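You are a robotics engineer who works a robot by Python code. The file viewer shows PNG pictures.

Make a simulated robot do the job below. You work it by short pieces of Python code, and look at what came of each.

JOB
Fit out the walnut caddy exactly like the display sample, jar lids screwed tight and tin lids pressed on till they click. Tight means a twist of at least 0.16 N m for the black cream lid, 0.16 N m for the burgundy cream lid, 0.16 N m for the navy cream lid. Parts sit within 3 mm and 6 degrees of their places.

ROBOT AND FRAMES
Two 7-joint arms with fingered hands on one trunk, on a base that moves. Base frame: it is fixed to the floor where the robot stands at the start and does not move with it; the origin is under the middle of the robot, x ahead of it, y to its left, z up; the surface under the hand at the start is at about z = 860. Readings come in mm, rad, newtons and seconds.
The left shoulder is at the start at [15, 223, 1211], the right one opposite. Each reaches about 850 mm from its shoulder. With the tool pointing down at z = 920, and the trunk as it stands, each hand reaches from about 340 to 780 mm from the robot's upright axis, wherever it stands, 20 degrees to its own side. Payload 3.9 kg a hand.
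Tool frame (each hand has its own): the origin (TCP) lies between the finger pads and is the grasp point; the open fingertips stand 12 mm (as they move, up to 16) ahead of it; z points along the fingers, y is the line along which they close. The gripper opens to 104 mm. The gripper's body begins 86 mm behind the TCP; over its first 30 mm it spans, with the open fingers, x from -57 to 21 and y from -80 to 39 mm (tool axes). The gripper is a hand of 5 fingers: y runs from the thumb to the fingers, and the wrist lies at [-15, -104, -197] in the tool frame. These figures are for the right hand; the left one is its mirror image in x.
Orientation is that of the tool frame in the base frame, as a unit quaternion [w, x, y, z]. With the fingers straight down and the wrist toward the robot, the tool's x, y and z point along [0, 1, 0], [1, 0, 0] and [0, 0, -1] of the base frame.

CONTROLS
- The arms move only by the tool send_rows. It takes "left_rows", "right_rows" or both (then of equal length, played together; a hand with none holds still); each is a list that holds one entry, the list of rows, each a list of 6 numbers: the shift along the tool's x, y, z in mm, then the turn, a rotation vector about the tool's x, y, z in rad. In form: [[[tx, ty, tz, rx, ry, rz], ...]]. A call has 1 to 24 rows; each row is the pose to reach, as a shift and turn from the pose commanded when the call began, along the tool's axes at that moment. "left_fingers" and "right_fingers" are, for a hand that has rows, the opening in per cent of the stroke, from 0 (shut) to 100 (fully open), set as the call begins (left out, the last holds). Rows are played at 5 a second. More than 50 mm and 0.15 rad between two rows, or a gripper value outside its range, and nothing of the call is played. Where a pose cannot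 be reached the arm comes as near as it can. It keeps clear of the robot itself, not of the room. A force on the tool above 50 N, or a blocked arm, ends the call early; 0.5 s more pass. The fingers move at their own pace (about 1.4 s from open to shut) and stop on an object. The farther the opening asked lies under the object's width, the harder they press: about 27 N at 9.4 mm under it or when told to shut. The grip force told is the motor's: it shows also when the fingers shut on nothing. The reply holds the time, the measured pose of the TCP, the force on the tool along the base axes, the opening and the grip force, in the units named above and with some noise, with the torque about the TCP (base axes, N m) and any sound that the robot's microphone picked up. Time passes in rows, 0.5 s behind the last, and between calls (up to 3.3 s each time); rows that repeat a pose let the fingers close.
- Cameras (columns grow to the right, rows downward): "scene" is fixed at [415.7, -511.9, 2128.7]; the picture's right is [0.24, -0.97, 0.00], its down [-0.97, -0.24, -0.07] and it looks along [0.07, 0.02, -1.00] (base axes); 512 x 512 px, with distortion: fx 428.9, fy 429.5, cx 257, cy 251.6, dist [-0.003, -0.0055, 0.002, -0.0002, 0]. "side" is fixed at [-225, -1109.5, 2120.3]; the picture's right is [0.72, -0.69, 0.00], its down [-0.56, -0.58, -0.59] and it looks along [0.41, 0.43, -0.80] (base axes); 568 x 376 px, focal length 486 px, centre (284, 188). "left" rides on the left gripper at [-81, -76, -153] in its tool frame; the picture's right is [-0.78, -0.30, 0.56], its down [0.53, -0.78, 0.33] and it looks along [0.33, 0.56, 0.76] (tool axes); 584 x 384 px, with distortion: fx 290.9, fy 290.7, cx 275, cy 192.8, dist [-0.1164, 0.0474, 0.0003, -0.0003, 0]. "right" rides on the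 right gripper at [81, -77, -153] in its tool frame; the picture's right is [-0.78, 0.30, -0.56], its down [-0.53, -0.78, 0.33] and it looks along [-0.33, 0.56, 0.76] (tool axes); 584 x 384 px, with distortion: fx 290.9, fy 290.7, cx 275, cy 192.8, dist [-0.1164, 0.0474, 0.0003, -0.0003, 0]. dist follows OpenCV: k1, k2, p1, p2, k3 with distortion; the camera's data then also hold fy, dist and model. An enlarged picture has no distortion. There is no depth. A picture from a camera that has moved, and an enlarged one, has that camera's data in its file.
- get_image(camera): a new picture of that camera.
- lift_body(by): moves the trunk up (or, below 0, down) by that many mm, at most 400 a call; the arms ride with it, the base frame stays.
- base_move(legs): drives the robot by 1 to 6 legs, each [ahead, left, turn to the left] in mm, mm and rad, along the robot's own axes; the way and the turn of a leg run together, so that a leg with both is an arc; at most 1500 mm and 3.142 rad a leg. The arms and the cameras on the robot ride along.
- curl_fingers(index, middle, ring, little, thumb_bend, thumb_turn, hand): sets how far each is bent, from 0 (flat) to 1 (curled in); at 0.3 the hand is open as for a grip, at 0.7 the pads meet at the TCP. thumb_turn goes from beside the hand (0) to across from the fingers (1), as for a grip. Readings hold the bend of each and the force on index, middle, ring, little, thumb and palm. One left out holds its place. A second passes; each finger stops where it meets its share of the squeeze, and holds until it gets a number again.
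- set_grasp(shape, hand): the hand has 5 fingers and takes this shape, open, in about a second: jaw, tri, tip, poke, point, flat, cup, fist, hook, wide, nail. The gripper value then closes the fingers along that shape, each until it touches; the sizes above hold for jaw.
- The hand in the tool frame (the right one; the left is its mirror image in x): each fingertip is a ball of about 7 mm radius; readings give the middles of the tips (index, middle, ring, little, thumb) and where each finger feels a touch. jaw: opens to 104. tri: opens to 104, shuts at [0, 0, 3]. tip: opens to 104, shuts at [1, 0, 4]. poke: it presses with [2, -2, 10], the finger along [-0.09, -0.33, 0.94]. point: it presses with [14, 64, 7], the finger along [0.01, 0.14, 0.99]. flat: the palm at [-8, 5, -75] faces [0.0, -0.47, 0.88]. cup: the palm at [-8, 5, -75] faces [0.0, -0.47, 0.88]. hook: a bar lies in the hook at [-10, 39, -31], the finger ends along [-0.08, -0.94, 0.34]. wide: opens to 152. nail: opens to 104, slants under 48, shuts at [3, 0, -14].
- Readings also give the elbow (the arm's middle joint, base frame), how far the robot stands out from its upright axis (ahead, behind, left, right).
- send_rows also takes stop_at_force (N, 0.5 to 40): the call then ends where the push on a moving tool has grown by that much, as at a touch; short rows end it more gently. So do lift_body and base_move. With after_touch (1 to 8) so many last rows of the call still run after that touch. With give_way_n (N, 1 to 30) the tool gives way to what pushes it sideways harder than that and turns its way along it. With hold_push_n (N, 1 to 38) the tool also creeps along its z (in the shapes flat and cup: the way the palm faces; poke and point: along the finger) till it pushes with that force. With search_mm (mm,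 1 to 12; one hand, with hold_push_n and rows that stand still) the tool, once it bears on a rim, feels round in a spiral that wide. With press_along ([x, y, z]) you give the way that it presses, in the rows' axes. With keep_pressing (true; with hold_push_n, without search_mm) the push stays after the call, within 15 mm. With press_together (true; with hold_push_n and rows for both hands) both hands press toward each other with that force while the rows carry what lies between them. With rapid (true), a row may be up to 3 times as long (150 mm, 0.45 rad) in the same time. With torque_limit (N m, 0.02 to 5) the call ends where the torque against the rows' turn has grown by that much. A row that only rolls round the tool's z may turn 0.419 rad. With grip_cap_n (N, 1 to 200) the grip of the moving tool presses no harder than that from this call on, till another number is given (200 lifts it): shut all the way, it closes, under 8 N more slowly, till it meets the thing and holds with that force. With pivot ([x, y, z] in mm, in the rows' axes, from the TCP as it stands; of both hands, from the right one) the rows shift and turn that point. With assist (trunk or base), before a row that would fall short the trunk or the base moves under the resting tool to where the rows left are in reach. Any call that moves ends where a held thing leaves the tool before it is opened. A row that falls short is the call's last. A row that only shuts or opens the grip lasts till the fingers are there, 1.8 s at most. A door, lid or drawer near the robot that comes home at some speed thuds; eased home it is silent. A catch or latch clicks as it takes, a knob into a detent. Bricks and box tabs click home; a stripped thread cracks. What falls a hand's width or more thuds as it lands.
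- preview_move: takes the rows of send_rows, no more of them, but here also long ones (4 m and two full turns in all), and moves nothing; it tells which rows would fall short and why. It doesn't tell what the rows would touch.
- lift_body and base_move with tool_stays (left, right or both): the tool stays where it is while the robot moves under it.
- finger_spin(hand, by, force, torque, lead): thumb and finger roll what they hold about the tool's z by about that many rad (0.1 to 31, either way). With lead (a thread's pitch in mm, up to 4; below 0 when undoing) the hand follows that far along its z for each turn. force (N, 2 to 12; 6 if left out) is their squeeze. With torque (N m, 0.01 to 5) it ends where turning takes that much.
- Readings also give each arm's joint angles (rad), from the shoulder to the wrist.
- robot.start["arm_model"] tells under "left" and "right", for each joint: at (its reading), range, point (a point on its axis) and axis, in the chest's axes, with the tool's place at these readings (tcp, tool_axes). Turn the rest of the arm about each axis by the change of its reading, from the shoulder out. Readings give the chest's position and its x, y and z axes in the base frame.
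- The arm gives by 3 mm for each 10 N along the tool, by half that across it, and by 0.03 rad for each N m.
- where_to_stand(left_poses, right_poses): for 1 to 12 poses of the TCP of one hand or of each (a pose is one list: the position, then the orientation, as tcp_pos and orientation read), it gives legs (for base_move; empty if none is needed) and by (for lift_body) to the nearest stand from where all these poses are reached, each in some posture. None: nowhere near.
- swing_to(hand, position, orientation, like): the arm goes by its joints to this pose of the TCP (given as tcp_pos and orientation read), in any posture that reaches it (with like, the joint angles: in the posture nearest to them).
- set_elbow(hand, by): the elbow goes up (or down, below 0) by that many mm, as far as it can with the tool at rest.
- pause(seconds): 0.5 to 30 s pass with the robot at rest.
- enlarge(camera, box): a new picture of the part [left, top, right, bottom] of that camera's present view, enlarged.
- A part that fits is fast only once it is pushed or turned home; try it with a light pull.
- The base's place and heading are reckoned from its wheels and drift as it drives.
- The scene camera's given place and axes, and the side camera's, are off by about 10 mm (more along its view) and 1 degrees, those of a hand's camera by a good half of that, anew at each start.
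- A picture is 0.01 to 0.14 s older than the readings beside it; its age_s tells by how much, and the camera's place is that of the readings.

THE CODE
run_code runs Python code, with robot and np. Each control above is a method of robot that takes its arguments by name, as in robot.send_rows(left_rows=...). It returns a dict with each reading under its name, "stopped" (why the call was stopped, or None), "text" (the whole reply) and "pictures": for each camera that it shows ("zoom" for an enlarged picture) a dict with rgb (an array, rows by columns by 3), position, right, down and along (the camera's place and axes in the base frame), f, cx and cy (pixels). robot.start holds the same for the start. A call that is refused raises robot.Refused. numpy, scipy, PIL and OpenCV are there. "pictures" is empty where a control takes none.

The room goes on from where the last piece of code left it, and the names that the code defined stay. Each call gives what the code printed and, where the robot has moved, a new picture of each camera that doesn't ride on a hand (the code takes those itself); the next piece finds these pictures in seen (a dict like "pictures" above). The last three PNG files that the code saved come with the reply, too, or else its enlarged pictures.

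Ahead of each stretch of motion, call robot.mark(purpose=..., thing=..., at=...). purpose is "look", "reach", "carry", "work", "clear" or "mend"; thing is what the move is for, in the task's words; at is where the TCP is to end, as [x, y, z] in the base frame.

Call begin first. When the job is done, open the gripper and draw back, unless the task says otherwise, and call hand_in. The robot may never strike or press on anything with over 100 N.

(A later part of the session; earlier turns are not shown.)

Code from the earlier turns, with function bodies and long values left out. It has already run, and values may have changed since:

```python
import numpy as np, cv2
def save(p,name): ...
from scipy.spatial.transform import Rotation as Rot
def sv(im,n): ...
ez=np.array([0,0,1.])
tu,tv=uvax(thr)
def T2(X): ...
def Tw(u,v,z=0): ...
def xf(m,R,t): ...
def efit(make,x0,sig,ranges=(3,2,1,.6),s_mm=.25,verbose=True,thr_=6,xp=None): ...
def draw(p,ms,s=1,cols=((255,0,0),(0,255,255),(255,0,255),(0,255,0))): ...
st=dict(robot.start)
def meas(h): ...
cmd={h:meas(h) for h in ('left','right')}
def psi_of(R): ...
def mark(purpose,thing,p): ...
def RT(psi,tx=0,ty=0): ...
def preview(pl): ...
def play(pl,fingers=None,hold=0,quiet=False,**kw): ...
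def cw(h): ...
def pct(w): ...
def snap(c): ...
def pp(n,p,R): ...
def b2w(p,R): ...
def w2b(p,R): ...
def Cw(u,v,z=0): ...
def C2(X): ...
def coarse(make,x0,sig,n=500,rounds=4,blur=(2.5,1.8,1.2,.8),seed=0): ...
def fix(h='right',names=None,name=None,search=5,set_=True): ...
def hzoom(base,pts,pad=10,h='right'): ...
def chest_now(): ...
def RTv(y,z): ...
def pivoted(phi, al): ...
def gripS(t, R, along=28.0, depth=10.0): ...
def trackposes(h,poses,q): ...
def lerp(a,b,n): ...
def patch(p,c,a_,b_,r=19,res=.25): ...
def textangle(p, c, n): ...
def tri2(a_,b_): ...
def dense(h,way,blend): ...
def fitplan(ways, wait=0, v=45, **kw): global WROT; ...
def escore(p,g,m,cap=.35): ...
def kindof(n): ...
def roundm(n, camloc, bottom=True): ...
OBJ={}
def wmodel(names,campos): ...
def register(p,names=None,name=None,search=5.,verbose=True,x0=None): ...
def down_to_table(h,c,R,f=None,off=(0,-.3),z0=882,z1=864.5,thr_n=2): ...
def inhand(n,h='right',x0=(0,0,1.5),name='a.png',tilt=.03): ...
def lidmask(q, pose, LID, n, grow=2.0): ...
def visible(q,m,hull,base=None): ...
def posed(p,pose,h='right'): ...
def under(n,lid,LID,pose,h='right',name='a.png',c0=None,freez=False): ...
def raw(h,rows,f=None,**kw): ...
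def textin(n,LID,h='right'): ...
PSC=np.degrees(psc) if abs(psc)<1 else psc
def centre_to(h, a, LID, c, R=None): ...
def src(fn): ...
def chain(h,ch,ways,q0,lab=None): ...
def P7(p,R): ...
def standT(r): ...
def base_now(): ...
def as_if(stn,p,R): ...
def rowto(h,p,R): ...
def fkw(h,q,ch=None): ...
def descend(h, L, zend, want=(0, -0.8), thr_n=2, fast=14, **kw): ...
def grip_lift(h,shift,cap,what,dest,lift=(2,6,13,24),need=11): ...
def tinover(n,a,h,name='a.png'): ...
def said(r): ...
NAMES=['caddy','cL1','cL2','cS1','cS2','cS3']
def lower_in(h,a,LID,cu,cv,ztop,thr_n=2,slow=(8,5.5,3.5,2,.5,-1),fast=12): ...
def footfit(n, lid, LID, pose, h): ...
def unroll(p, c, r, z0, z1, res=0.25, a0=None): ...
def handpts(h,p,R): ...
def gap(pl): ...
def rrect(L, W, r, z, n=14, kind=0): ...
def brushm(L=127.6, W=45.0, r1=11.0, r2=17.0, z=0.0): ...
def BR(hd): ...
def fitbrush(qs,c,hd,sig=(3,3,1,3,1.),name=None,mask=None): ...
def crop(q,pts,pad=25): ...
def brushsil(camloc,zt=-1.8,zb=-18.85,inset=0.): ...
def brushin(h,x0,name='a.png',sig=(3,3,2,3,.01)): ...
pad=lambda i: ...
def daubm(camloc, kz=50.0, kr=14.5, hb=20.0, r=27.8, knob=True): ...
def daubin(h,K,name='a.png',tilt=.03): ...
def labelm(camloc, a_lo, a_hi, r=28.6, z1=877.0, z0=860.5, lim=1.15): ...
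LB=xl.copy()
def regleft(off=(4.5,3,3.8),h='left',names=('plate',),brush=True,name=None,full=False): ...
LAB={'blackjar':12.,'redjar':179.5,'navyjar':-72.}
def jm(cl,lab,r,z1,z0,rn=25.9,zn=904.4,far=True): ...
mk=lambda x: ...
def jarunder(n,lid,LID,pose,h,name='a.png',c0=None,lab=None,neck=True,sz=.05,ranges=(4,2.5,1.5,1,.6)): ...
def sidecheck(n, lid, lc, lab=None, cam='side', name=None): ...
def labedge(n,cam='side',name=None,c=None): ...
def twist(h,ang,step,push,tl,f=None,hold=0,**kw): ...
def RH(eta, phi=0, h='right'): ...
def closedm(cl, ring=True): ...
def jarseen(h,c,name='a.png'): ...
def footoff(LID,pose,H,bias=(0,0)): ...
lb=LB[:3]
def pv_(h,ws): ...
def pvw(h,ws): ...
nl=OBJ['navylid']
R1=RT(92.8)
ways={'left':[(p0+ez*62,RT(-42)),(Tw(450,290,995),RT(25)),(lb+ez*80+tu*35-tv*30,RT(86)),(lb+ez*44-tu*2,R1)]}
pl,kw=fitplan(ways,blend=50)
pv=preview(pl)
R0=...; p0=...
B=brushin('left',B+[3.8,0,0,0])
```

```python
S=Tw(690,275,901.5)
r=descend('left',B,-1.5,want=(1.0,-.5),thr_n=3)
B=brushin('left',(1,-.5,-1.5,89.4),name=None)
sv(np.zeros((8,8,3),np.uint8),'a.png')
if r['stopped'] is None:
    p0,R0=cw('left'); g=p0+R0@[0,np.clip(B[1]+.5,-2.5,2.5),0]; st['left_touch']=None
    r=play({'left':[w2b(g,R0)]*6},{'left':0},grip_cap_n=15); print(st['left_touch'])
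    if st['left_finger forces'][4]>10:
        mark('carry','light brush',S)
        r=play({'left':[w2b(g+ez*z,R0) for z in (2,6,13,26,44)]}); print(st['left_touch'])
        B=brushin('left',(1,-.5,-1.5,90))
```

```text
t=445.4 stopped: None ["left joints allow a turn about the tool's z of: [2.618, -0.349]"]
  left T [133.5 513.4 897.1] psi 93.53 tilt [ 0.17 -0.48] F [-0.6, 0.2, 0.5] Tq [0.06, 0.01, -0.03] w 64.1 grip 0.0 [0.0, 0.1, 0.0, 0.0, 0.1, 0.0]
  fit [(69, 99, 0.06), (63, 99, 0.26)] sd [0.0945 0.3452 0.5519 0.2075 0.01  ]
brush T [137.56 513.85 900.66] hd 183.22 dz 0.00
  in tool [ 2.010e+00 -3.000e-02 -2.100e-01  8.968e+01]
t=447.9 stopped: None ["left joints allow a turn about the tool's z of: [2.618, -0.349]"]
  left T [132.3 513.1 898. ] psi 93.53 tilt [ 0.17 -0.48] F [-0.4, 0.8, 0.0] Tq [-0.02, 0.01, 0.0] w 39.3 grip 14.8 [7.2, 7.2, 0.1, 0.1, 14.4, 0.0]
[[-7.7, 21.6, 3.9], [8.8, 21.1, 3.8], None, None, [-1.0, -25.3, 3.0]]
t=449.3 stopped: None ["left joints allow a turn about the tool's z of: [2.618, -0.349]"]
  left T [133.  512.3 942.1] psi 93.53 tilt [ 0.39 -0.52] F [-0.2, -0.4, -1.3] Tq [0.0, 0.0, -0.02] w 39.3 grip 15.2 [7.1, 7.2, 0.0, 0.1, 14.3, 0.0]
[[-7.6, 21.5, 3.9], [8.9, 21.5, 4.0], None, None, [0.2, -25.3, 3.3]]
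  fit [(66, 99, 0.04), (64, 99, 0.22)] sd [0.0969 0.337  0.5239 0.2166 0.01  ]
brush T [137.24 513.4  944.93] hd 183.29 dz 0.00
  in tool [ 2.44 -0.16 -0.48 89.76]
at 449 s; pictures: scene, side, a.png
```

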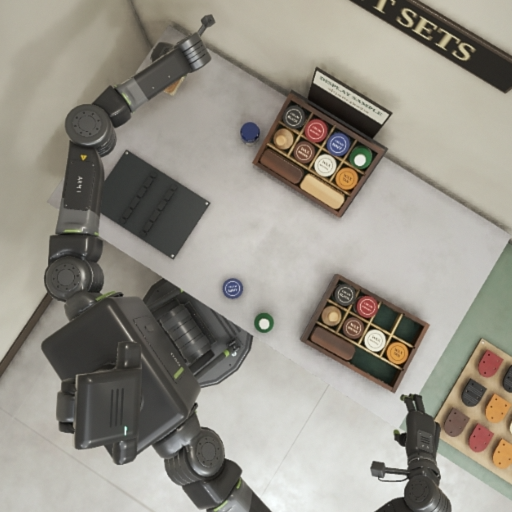

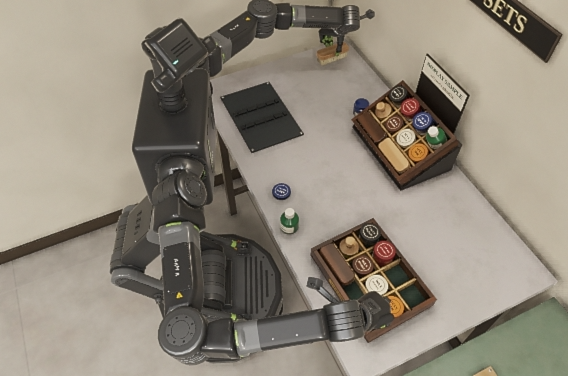

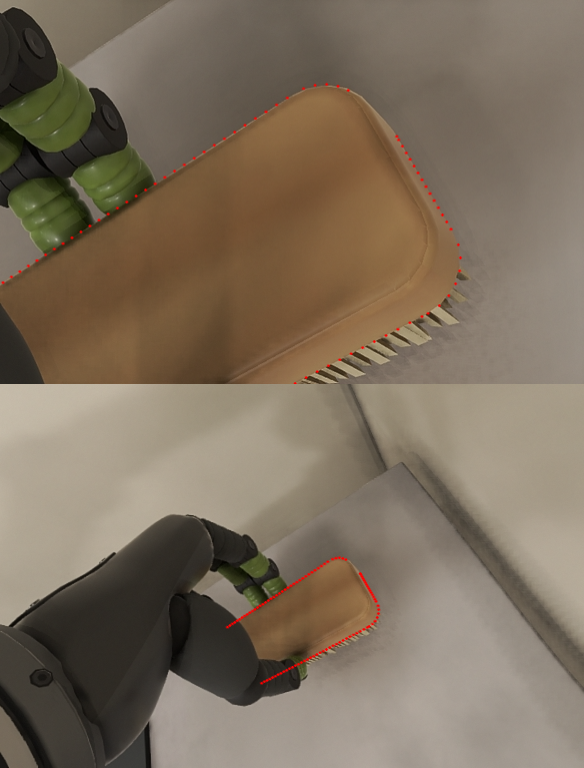

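```python
p0,R0=cw('left'); R1=RT(88); tgt=S+ez*13
ways={'left':[(Tw(250,380,962),RT(90)),(Tw(430,285,962),RT(85)),(Tw(655,275,940),RT(88)),(tgt,R1)]}
pl,kw=fitplan(ways,blend=60); print(len(pl['left']),kw); pv=preview(pl)
sv(np.zeros((8,8,3),np.uint8),'a.png')
if 'every row' in pv['text']:
    r=play(pl,**kw); print(st['left_touch'],st['left_joint angles'])
    p0,R0=cw('left'); zm_=b2w(*meas('left'))[0][2]; D_=zm_-897.6
    r=play({'left':[w2b(p0-ez*z,R0) for z in (D_*.35,D_*.7,D_-2,D_-.5,D_+1,D_+2.2)]},stop_at_force=2.5)
    B=brushin('left',B)
```

```text
18 {}
preview 18 rows: every row is in reach
left fingertips at the last pose, as now bent (base frame): [[578.0, -560.0, 913.0], [562.0, -553.0, 913.0], [536.0, -575.0, 982.0], [525.0, -571.0, 988.0], [551.0, -608.0, 914.0]]
t=454.4 stopped: None ["left joints allow a turn about the tool's z of: [2.793, -0.175]"]
  left T [686.4 270.5 912.3] psi 87.85 tilt [ 0.2  -0.15] F [0.6, -0.4, -0.8] Tq [0.01, -0.01, 0.02] w 38.7 grip 15.4 [7.0, 7.0, 0.1, 0.0, 14.0, 0.0]
[[-8.5, 20.9, 4.8], [8.8, 20.6, 4.0], None, None, [0.2, -25.1, 3.0]] [1.7, -0.155, -2.117, 1.026, 1.876, -1.796, 2.988]
t=456.2 stopped: stopped in row 6 (left hand): the force on the tool changed by as much as was asked; the commanded pose now lies on the row's line, as far along as the tool got ["left joints allow a turn about the tool's z of: [2.793, 0.0]", "stopped in row 6 (left hand): the force on the tool changed by as much as was asked; the commanded pose now lies on the row's line, as far along as the tool got"]
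  left T [686.6 270.3 897.3] psi 87.85 tilt [ 0.2  -0.15] F [0.2, 0.3, 1.0] Tq [0.01, -0.02, 0.01] w 38.7 grip 14.8 [7.2, 7.3, 0.0, 0.0, 14.6, 0.0]
  fit [(68, 98, 0.07), (45, 98, 0.45)] sd [0.1245 0.3359 0.5469 0.2302 0.01  ]
brush T [686.76 268.18 897.2 ] hd 177.72 dz 0.00
  in tool [ 2.1  -0.23  0.09 89.88]
at 456 s; pictures: scene, side, a.png
```

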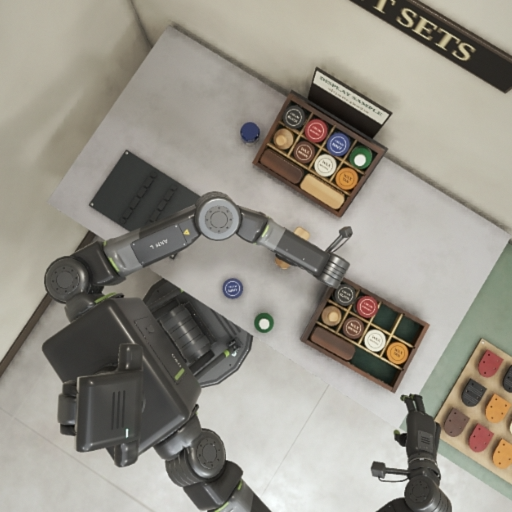

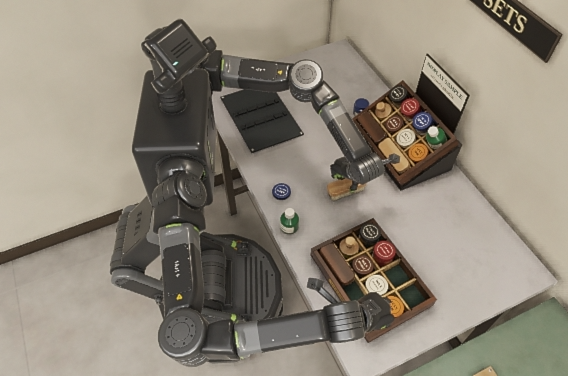

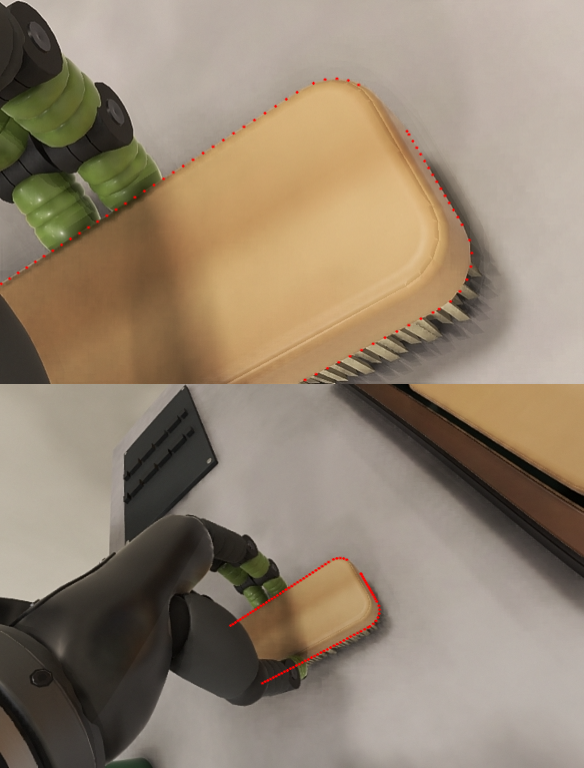

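```python
pL,RL=cw('left'); lb2=Tw(690,268,901.5); nj=OBJ['navyjar']
mark('clear','light brush',pL+ez*60)
r=play({'left':[w2b(pL,RL)]*2+[w2b(pL+ez*z,RL) for z in (8,30)]},{'left':pct(74)},quiet=True)
pL,RL=cw('left'); pL=pL+tu*3.5+ez*3.7; cmd['left']=w2b(pL,RL); pR,RR=cw('right')
ways={'left':[(pL+ez*40-tu*30,RT(82)),(Tw(450,300,980),RT(30)),(Tw(398,440,968),RT(0)),(np.r_[nj[:2],945]-tu*4-tv*3,RT(-5))],
      'right':[(Tw(950,130,1030),RT(-20)),(lb2+ez*95+tu*50-tv*25,RT(-85)),(lb2+ez*42-tu*2,RT(-92.2))]}
pl,kw=fitplan(ways,blend=60); print(len(pl['left']),kw); pv=preview(pl); g_=gap(pl); print(g_)
sv(np.zeros((8,8,3),np.uint8),'a.png')
if 'every row' in pv['text'] and g_.min()>40:
    mark('reach','light brush',lb2-ez*3)
    r=play(pl,{'right':pct(62)},**kw); print(st['left_joint angles'],st['right_joint angles'])
    a=fix('right',NAMES,None,search=7,set_=False); pm=b2w(*meas('right')); cmd['right']=w2b(np.r_[a[0][:2],pm[0][2]],RT(psi_of(a[1]))); p0,R0=cw('right')
    save(snap('left'),'b.png')
    B=brushin('right',np.r_[R0.T@(lb2-p0),270])
```

```text
17 {}
preview 17 rows: every row is in reach
left fingertips at the last pose, as now bent (base frame): [[900.0, -405.0, 942.0], [908.0, -390.0, 942.0], [868.0, -354.0, 1001.0], [872.0, -342.0, 1008.0], [823.0, -361.0, 943.0]]
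right fingertips at the last pose, as now bent (base frame): [[550.0, -622.0, 945.0], [533.0, -616.0, 945.0], [535.0, -564.0, 1004.0], [525.0, -559.0, 1011.0], [571.0, -541.0, 946.0]]
[302. 298. 265. 228. 194. 169. 158. 158. 147. 134. 127. 123. 121. 111.
 101.  95.  93.]
t=463.7 stopped: None ["left joints allow a turn about the tool's z of: [1.92, -2.094]", "right joints allow a turn about the tool's z of: [0.698, -5.061]"]
  left T [396.6 491.3 940.9] psi -4.99 tilt [-0.1  -0.06] F [-0.3, -0.1, -1.1] Tq [0.01, 0.0, 0.0] w 75.1 grip 0.0 [0.0, 0.0, 0.0, 0.0, 0.0, 0.0]
  right T [688.6 265.  944. ] psi -91.93 tilt [ 0.18 -0.27] F [0.0, -1.2, 0.2] Tq [-0.04, -0.03, 0.01] w 61.8 grip 0.1 [0.0, 0.0, 0.1, 0.0, 0.0, 0.0]
[1.841, 0.984, -2.122, 1.6, 1.073, -0.871, 1.175] [1.55, -0.061, -1.705, 1.33, 1.223, -1.99, 2.574]
  fit [(585, 1422, 0.38)] sd [0.4291 0.417  0.6025 0.0009 0.0009 0.0007]
  cam shift T [6.07 1.45 0.75] rot deg T [-0.18  0.01 -0.29]
actual T [692.89 265.56 945.13] psi -92.40 tilt(u,v) [ 0.1  -0.04]
cmd    T [688.  268.  943.5] psi -92.20 tilt(u,v) [0. 0.]
  fit [(71, 116, 0.07), (91, 116, 0.23)] sd [0.1524 0.237  0.5777 0.1501 0.01  ]
brush T [691.68 268.11 901.61] hd 177.50 dz 0.00
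  in tool [  2.49  -1.31  42.39 269.9 ]
at 464 s; pictures: scene, side, b.png, a.png
```

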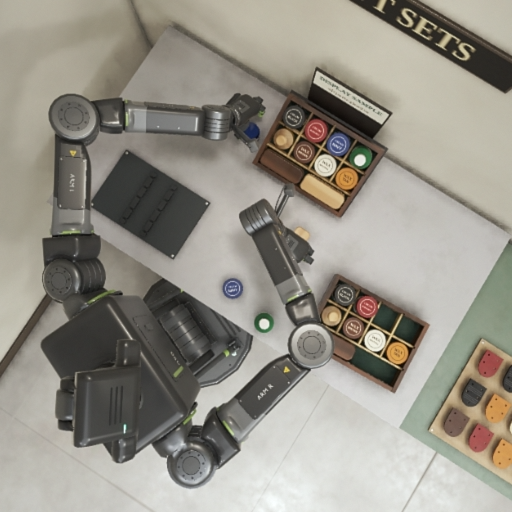

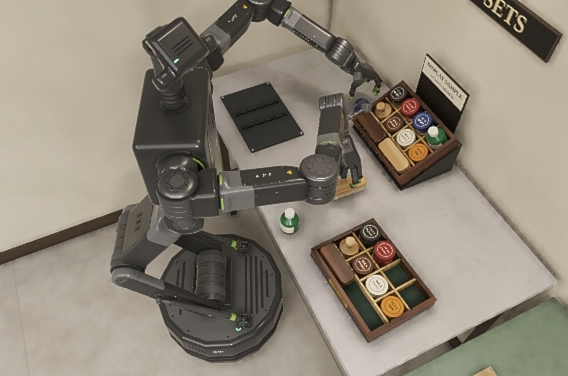

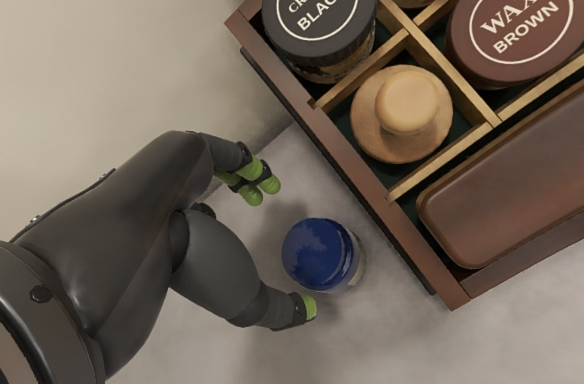

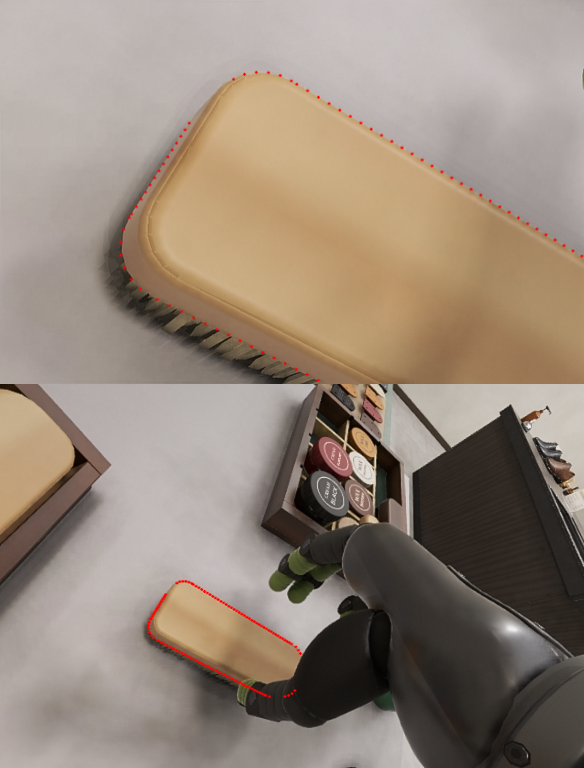

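```python
r=descend('right',B,-2.9,want=(.7,-2.9),thr_n=3)
B=brushin('right',(.7,-2.9,-2.9,270),name=None)
sv(np.zeros((8,8,3),np.uint8),'a.png')
if r['stopped'] is None:
    p0,R0=cw('right'); g=p0+R0@[0,np.clip(B[1]+2.9,-2.5,2.5),np.clip(B[2]+2.9,-1.5,1.5)]; st['right_touch']=None
    r=play({'right':[w2b(g,R0)]*6},{'right':0},grip_cap_n=15); print(st['right_touch'])
    if st['right_finger forces'][4]>10:
        mark('carry','light brush',Cw(68.2,-69.6,10))
        r=play({'right':[w2b(g+ez*z,R0) for z in (2,6,13,26,44)]}); print(st['right_touch'])
        B=brushin('right',(.7,-2.9,-2.9,270))
```

```text
t=466.4 stopped: None ["right joints allow a turn about the tool's z of: [0.698, -2.269]"]
  right T [689.2 267.8 898.6] psi -91.93 tilt [ 0.18 -0.27] F [0.6, 0.2, -1.0] Tq [0.01, -0.03, 0.0] w 61.8 grip 0.1 [0.0, 0.0, 0.0, 0.0, 0.0, 0.1]
  fit [(69, 103, 0.08), (72, 103, 0.13)] sd [0.1703 0.2644 0.5015 0.1603 0.01  ]
brush T [692.53 267.99 900.91] hd 177.26 dz 0.00
  in tool [  0.62  -2.04  -2.19 269.66]
t=468.1 stopped: None ["right joints allow a turn about the tool's z of: [0.698, -2.269]"]
  right T [690.5 268.4 897.5] psi -91.93 tilt [ 0.18 -0.27] F [0.3, -0.5, -0.5] Tq [-0.02, 0.04, -0.01] w 39.1 grip 15.0 [7.8, 7.0, 0.0, 0.0, 14.8, 0.0]
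[[9.7, 21.2, 4.6], [-9.0, 20.3, 4.7], None, None, [-0.1, -24.8, 3.0]]
t=469.6 stopped: None ["right joints allow a turn about the tool's z of: [0.698, -5.061]"]
  right T [690.7 267.8 941.7] psi -91.93 tilt [ 0.2  -0.15] F [0.0, 0.4, -1.7] Tq [0.0, 0.01, 0.02] w 39.6 grip 15.1 [7.6, 7.1, 0.0, 0.0, 14.7, 0.0]
[[9.8, 21.6, 4.2], [-9.1, 21.5, 4.4], None, None, [-1.3, -25.6, 2.9]]
  fit [(64, 103, 0.06), (71, 103, 0.12)] sd [0.1644 0.2547 0.491  0.1647 0.01  ]
brush T [692.42 268.02 945.68] hd 177.62 dz -0.00
  in tool [  0.64  -3.01  -3.68 270.02]
at 470 s; pictures: scene, side, a.png
```

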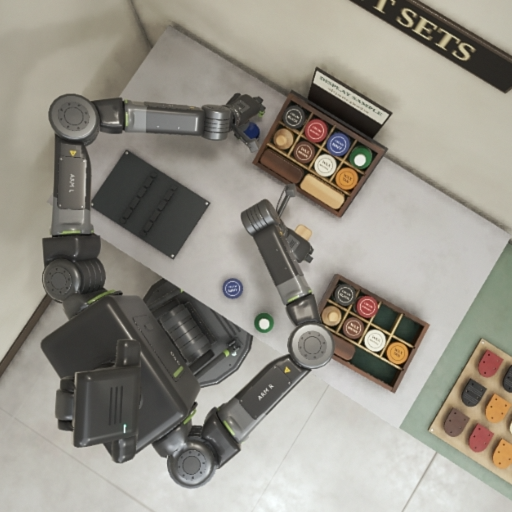

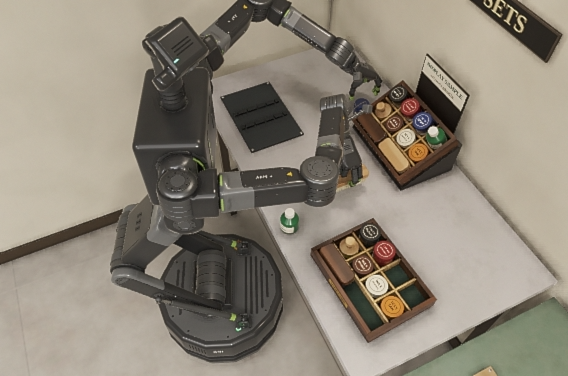

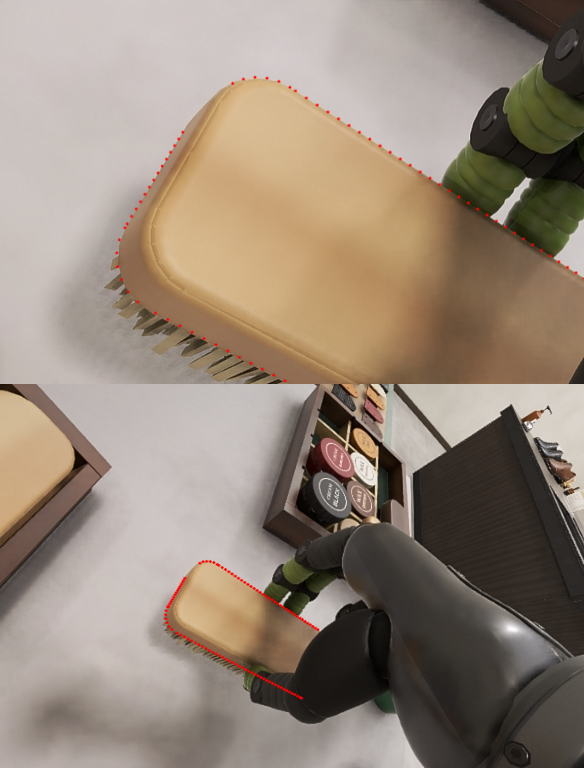

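```python
p0,R0=cw('right'); R1=RT(PSC-90-B[3]+360+.4)
tgt=Cw(68.2,-69.6,66)-R1@B[:3]
ways={'right':[(p0+ez*50+(tgt-p0)*np.array([.15,.15,0]),RT(-82)),(tgt+ez*28+(p0-tgt)*np.array([.1,.1,0]),RT(-2)),(tgt,R1)]}
pl,kw=fitplan(ways); print(len(pl['right']),kw); pv=preview({'right':pl['right']+[w2b(tgt-ez*53,R1)]})
sv(np.zeros((8,8,3),np.uint8),'a.png')
if 'every row' in pv['text']:
    r=play(pl,**kw); print(st['right_touch'])
    a=fix('right',NAMES,'b.png',search=7,set_=False); cmd['right']=w2b(a[0],RT(psi_of(a[1]))); pp('meas',*b2w(*meas('right')))
    B=brushin('right',B); print('brush C',C2(a[0]+a[1]@B[:3]).round(2),'hd err',round((psi_of(a[1])+B[3]-PSC+90+180)%360-180,2))
```

```text
16 {}
preview 17 rows: every row is in reach
right fingertips at the last pose, as now bent (base frame): [[320.0, -884.0, 912.0], [315.0, -902.0, 912.0], [281.0, -909.0, 981.0], [278.0, -921.0, 987.0], [263.0, -879.0, 912.0]]
t=473.6 stopped: None ["right joints allow a turn about the tool's z of: [2.967, -2.793]"]
  right T [1062.   117.1  967.2] psi 4.14 tilt [ 0.21 -0.27] F [0.1, -0.2, -1.4] Tq [0.03, 0.0, 0.02] w 38.0 grip 15.1 [7.2, 7.4, 0.0, 0.0, 14.7, 0.0]
[[7.8, 20.9, 3.0], [-8.3, 21.3, 4.4], None, None, [0.5, -25.3, 2.8]]
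  fit [(1002, 1648, 0.11)] sd [0.2404 0.2517 0.1156 0.0008 0.0008 0.0005]
  cam shift T [ 4.98 -2.23 -0.8 ] rot deg T [-0.06 -0.36 -0.69]
actual T [1068.2   113.61  965.4 ] psi 3.43 tilt(u,v) [0.51 0.43]
cmd    T [1067.68  113.11  963.03] psi 3.68 tilt(u,v) [0. 0.]
meas T [1062.03  117.14  967.2 ] psi 4.14 tilt(u,v) [0.19 0.29]
  fit [(69, 103, 0.06), (65, 103, 0.19)] sd [0.243  0.1412 0.4516 0.1803 0.01  ]
brush T [1067.73  110.3   968.86] hd 273.73 dz 0.00
  in tool [  0.67  -3.27  -3.46 270.3 ]
brush C [ 68.68 -69.42  68.12] hd err 0.43
at 474 s; pictures: scene, side, b.png, a.png
```

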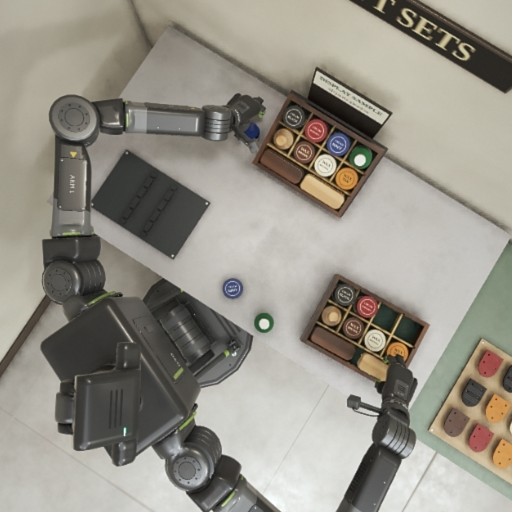

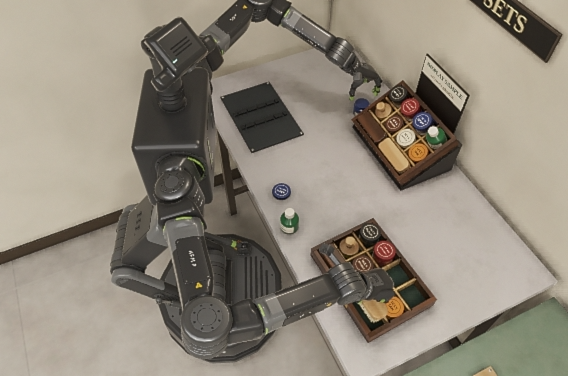

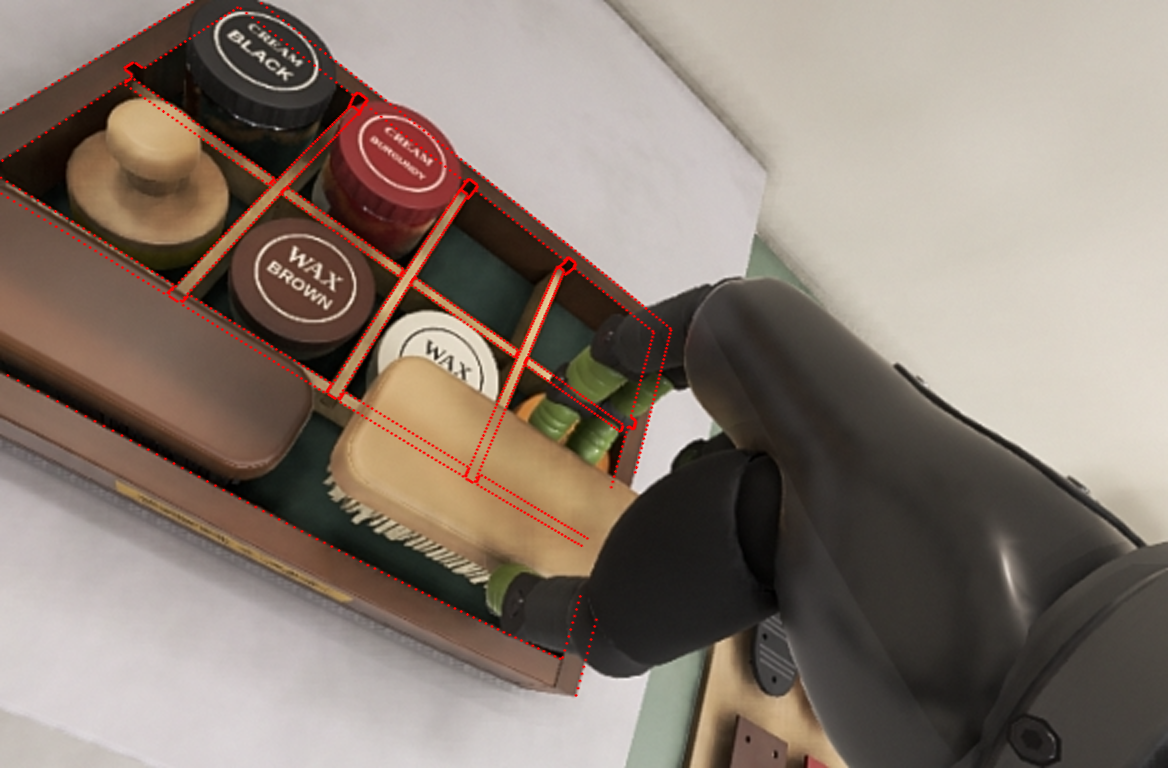

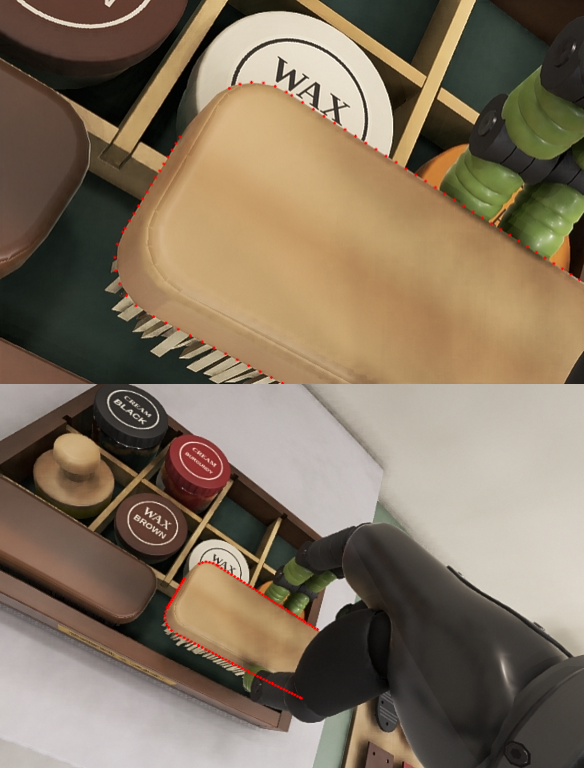

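```python
r=lower_in('right',a,B,68.3,-69.7,13.3,thr_n=2.5,fast=13)
a=fix('right',NAMES,None,search=7,set_=False); cmd['right']=w2b(a[0],RT(psi_of(a[1])))
B=brushin('right',B); bc=C2(a[0]+a[1]@B[:3]); print('brush C',bc.round(2),'hd err',round((psi_of(a[1])+B[3]-PSC+90+180)%360-180,2)); print(st['right_touch'])
```

```text
t=476.9 stopped: stopped in row 9 (right hand): the force on the tool changed by as much as was asked; the commanded pose now lies on the row's line, as far along as the tool got ["right joints allow a turn about the tool's z of: [2.967, -2.793]", "stopped in row 9 (right hand): the force on the tool changed by as much as was asked; the commanded pose now lies on the row's line, as far along as the tool got"]
  right T [1062.1  115.1  910.7] psi 4.07 tilt [ 0.21 -0.27] F [-0.3, 0.3, 0.9] Tq [-0.02, 0.05, 0.02] w 38.0 grip 15.0 [6.9, 7.4, 0.1, 0.0, 15.6, 0.0]
  fit [(772, 1377, 0.1)] sd [0.255  0.2342 0.1336 0.0009 0.0009 0.0006]
  cam shift T [ 5.03 -1.42  0.98] rot deg T [-0.05 -0.34 -0.43]
actual T [1067.14  112.34  911.47] psi 3.62 tilt(u,v) [0.39 0.26]
cmd    T [1062.08  115.14  910.7 ] psi 4.07 tilt(u,v) [0.19 0.29]
  fit [(65, 103, 0.05), (58, 103, 0.26)] sd [0.3245 0.1676 0.5832 0.1681 0.01  ]
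brush T [1066.62  109.28  914.55] hd 273.85 dz 0.00
  in tool [  0.71  -3.02  -3.08 270.23]
brush C [ 67.51 -70.37  13.82] hd err 0.55
[[7.8, 21.4, 4.4], [-8.8, 20.7, 5.0], None, None, [1.4, -25.8, 3.8]]
at 477 s; pictures: scene, side, a.png
```

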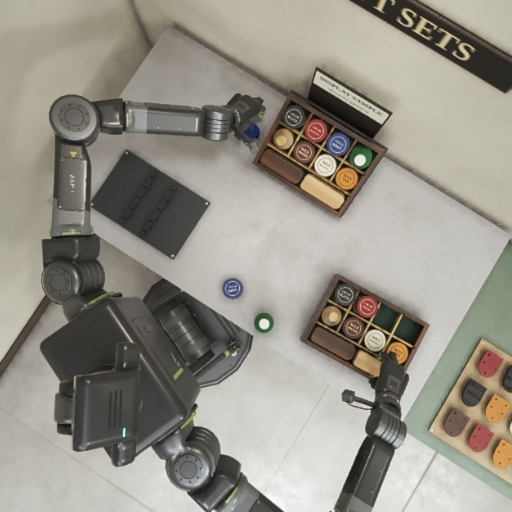

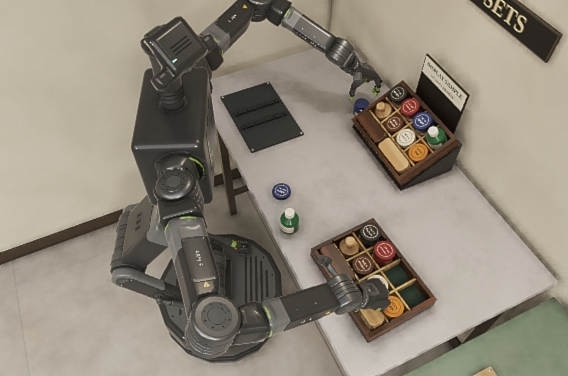

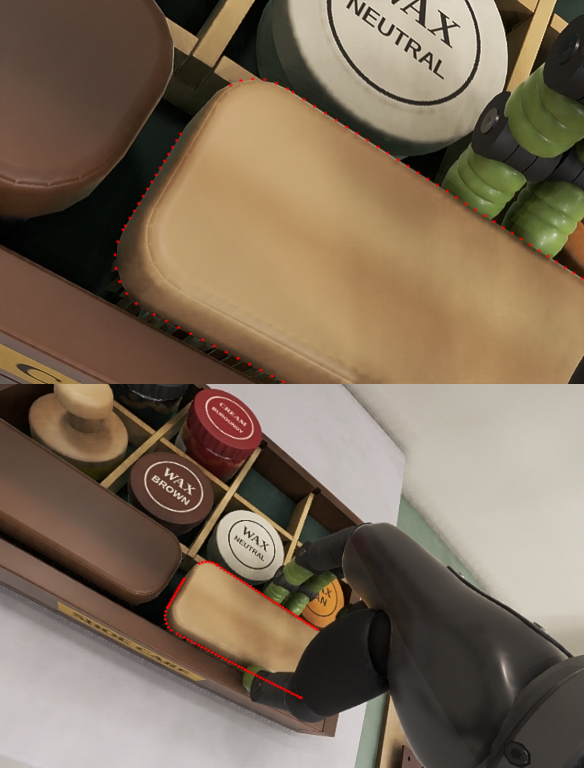

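```python
p0,R0=cw('right'); mark('clear','light brush',p0+ez*85)
r=play({'right':[w2b(p0+ez*.3,R0)]*2+[w2b(p0+ez*z,R0) for z in (2,12,35,65,85)]},{'right':pct(56)})
pm=b2w(*meas('left')); a=(pm[0]+tu*4.5+tv*5+ez*3.7,pm[1])
def jaropen(n,pose,h,name='a.png'):
    q=posed(snap(h),pose,h); c=np.r_[OBJ[n][:2],0]
    z=hzoom(q,[c+e+ez*zz for e in ([32,32,0],[-32,-32,0],[32,-32,0],[-32,32,0]) for zz in (857,904)],4,h)
    m=jm(q['position']-c,LAB[n],29.,876.7,860.3,25.6,904.25,far=True); m=m[visible(q,xf(m,np.eye(3),c),None)]; mk=lambda x:[(z,xf(m,np.eye(3),x))]
    x=coarse(mk,c,[4,4,1.]); x=efit(mk,x,(3,3,1.),ranges=(3,2,1.2,.8,.6)); top=x+ez*904.25
    if name:
        w=dict(z); w['rgb']=(255*(z['rgb']/255.)**.7).astype(np.uint8); sv(cv2.resize(draw(w,[mk(x)[0][1]],1),None,fx=1.5,fy=1.5),name)
    t=pose[1].T@(top-pose[0]); print(n,'T',T2(top).round(2),'in tool',t.round(2)); return top,t
top,J=jaropen('navyjar',a,'left')
ch=chest_now()
for Mp,eta in [(Tw(700,250,1020),-110),(Tw(700,250,1020),-124),(Tw(680,240,1020),-105),(Tw(720,240,1010),-100)]:
    R=RH(eta,5,'left'); print(T2(Mp).round(0),eta)
    chain('left',ch,[cw('left'),(Tw(720,235,885),RT(-40)),(Tw(650,250,990),RT(-45)),(Mp-R[:,2]*230,R),(Mp-R[:,2]*80,R),(Mp,R)],np.array(st['left_joint angles']),['now','W','up','back','stand','grip'])
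```

```text
t=479.7 stopped: None ["right joints allow a turn about the tool's z of: [2.967, -2.793]"]
  right T [1062.4  115.7  996. ] psi 4.15 tilt [ 0.37 -0.29] F [-0.5, -0.4, 0.4] Tq [0.03, 0.0, -0.01] w 56.4 grip 0.0 [0.0, 0.0, 0.0, 0.0, 0.0, 0.0]
  fit [(144, 156, 0.09)] sd [0.1643 0.0877 0.3643]
navyjar T [406.43 496.67 905.37] in tool [-3.5   0.45 39.23]
[ 700.  250. 1020.] -110
now [ 1.64  1.01 -1.83  1.58  1.01 -0.98  1.1 ] err 0.0 margin 0.73 elbow [ 150.  201. 1207.]
W [ 1.42  0.34 -1.78  1.84  0.7  -1.2   1.41] err 0.0 margin 0.60 elbow [ 357.  247. 1148.]
up [ 1.63  0.62 -1.67  2.08  0.97 -1.2   1.19] err 0.0 margin 0.43 elbow [ 270.  248. 1212.]
back [ 0.06  0.92 -0.06  1.85  2.18 -0.68  0.31] err 0.0 margin 0.38 elbow [  97.   47. 1004.]
stand [ 0.41  0.88 -0.68  2.    1.56 -0.22  0.89] err 0.0 margin 0.51 elbow [ 136.  106. 1008.]
grip [ 0.41  0.61 -0.69  1.99  0.93 -0.35  1.34] err 0.0 margin 0.51 elbow [207. 102. 955.]
[ 700.  250. 1020.] -124
now [ 1.64  1.01 -1.83  1.58  1.01 -0.98  1.1 ] err 0.0 margin 0.73 elbow [ 150.  201. 1207.]
W [ 1.42  0.34 -1.78  1.84  0.7  -1.2   1.41] err 0.0 margin 0.60 elbow [ 357.  247. 1148.]
up [ 1.63  0.62 -1.67  2.08  0.97 -1.2   1.19] err 0.0 margin 0.43 elbow [ 270.  248. 1212.]
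back [ 0.51  0.79 -0.3   1.41  2.24 -1.06  0.18] err 0.0 margin 0.44 elbow [ 163.  128. 1005.]
stand [ 0.46  0.68 -0.49  1.73  1.97 -0.7   0.4 ] err 0.0 margin 0.69 elbow [192. 117. 974.]
grip [ 0.51  0.6  -0.67  1.81  1.75 -0.52  0.58] err 0.0 margin 0.70 elbow [221. 124. 965.]
[ 680.  240. 1020.] -105
now [ 1.64  1.01 -1.83  1.58  1.01 -0.98  1.1 ] err 0.0 margin 0.73 elbow [ 150.  201. 1207.]
W [ 1.42  0.34 -1.78  1.84  0.7  -1.2   1.41] err 0.0 margin 0.60 elbow [ 357.  247. 1148.]
up [ 1.63  0.62 -1.67  2.08  0.97 -1.2   1.19] err 0.0 margin 0.43 elbow [ 270.  248. 1212.]
back [-0.21  0.93  0.15  2.01  2.15 -0.59  0.33] err 0.0 margin 0.32 elbow [ 7.400e+01 -1.000e+00  1.009e+03]
stand [ 0.68  1.13 -1.14  2.14  2.17  0.18  0.41] err 0.0 margin 0.38 elbow [  99.  127. 1084.]
grip [ 0.98  0.91 -1.5   2.1   2.43  0.42  0.18] err 0.0 margin 0.39 elbow [ 164.  182. 1080.]
[ 720.  240. 1010.] -100
now [ 1.64  1.01 -1.83  1.58  1.01 -0.98  1.1 ] err 0.0 margin 0.73 elbow [ 150.  201. 1207.]
W [ 1.42  0.34 -1.78  1.84  0.7  -1.2   1.41] err 0.0 margin 0.60 elbow [ 357.  247. 1148.]
up [ 1.63  0.62 -1.67  2.08  0.97 -1.2   1.19] err 0.0 margin 0.43 elbow [ 270.  248. 1212.]
back [-0.12  1.3  -0.32  2.15  0.68  0.16  1.91] err 0.0 margin 0.29 elbow [  38.   46. 1107.]
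stand [ 0.21  0.72 -0.57  2.15  0.46 -0.34  1.78] err 0.0 margin 0.33 elbow [159.  62. 957.]
grip [ 0.28  0.44 -0.64  2.06  0.31 -0.46  1.73] err 0.0 margin 0.40 elbow [243.  58. 915.]
at 480 s; pictures: scene, side, a.png
```

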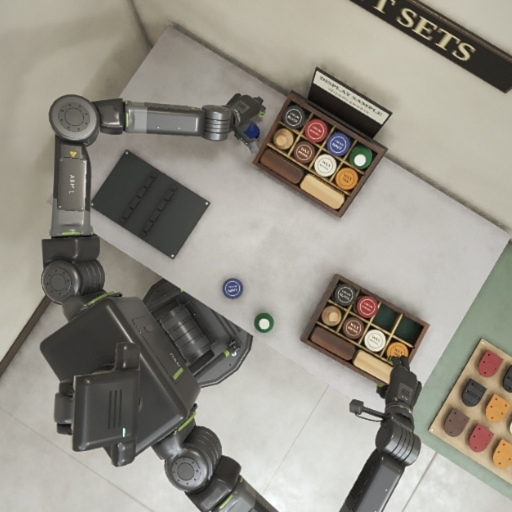

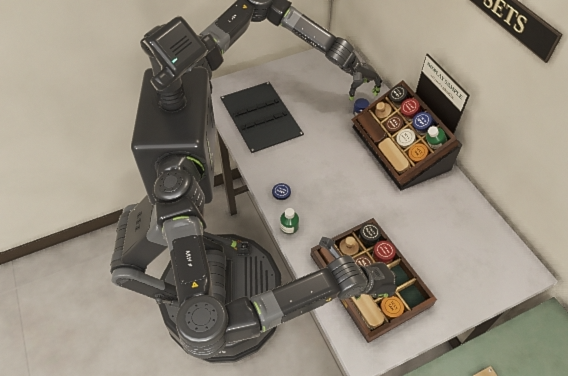

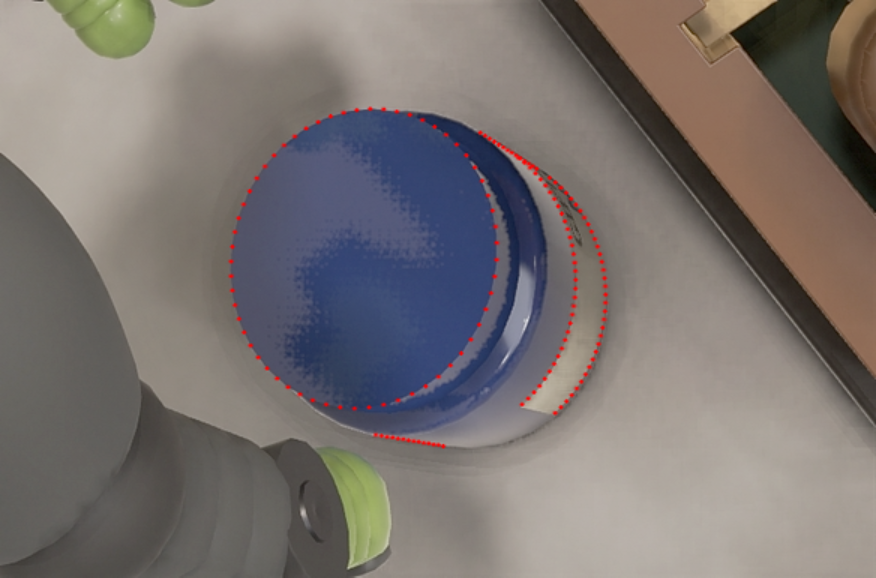

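```python
cmd['left']=w2b(a[0]+(OBJ['navyjar']-top)*np.array([1,1,1]),RT(psi_of(a[1])))
W_=Tw(715,230,904.25)
mark('reach','navy cream jar',OBJ['navyjar']-ez*14)
r=descend('left',J,-12,want=(1.0,1.2),thr_n=3)
top,J=jaropen('navyjar',cw('left'),'left',name='b.png')
if r['stopped'] is None and abs(J[2]+12)<4:
    ok=grip_lift('left',(np.clip(J[0]-1.,-2.5,2.5),np.clip(J[1]-1.2,-2.5,2.5),0),17,'navy cream jar',W_-ez*14,lift=(2,6,13,26,40))
save(snap('left'),'a.png')
```

```text
t=483.1 stopped: None ["left joints allow a turn about the tool's z of: [0.349, -1.92]"]
  left T [402.2 490.2 890.2] psi -4.99 tilt [0. 0.] F [-0.1, 1.1, 1.1] Tq [-0.01, 0.01, -0.03] w 75.1 grip 0.0 [0.1, 0.0, 0.0, 0.0, 0.1, 0.1]
  fit [(137, 145, 0.08)] sd [0.1974 0.0937 0.3557]
navyjar T [407.33 494.34 904.3 ] in tool [  0.4   0.3 -11.9]
t=484.6 stopped: None ["left joints allow a turn about the tool's z of: [0.349, -2.094]"]
  left T [401.7 489.  888.5] psi -4.99 tilt [0. 0.] F [0.4, -0.5, 0.2] Tq [-0.01, 0.01, 0.02] w 50.0 grip 17.0 [6.2, 6.1, 0.0, 0.2, 12.5, 0.1]
[[-7.3, 27.1, 3.8], [7.5, 26.9, 4.3], None, None, [0.0, -29.7, 2.7]]
t=486.1 stopped: None ["left joints allow a turn about the tool's z of: [0.524, -2.094]"]
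  left T [400.5 489.1 929.7] psi -4.99 tilt [0. 0.] F [-0.4, 0.2, -1.5] Tq [0.0, 0.0, 0.03] w 48.0 grip 17.1 [8.0, 8.9, 0.0, 0.0, 17.0, 0.0]
[[-8.4, 27.5, 3.8], [7.6, 27.6, 4.2], None, None, [-1.6, -29.5, 3.2]]
at 486 s; pictures: scene, side, b.png, a.png
```

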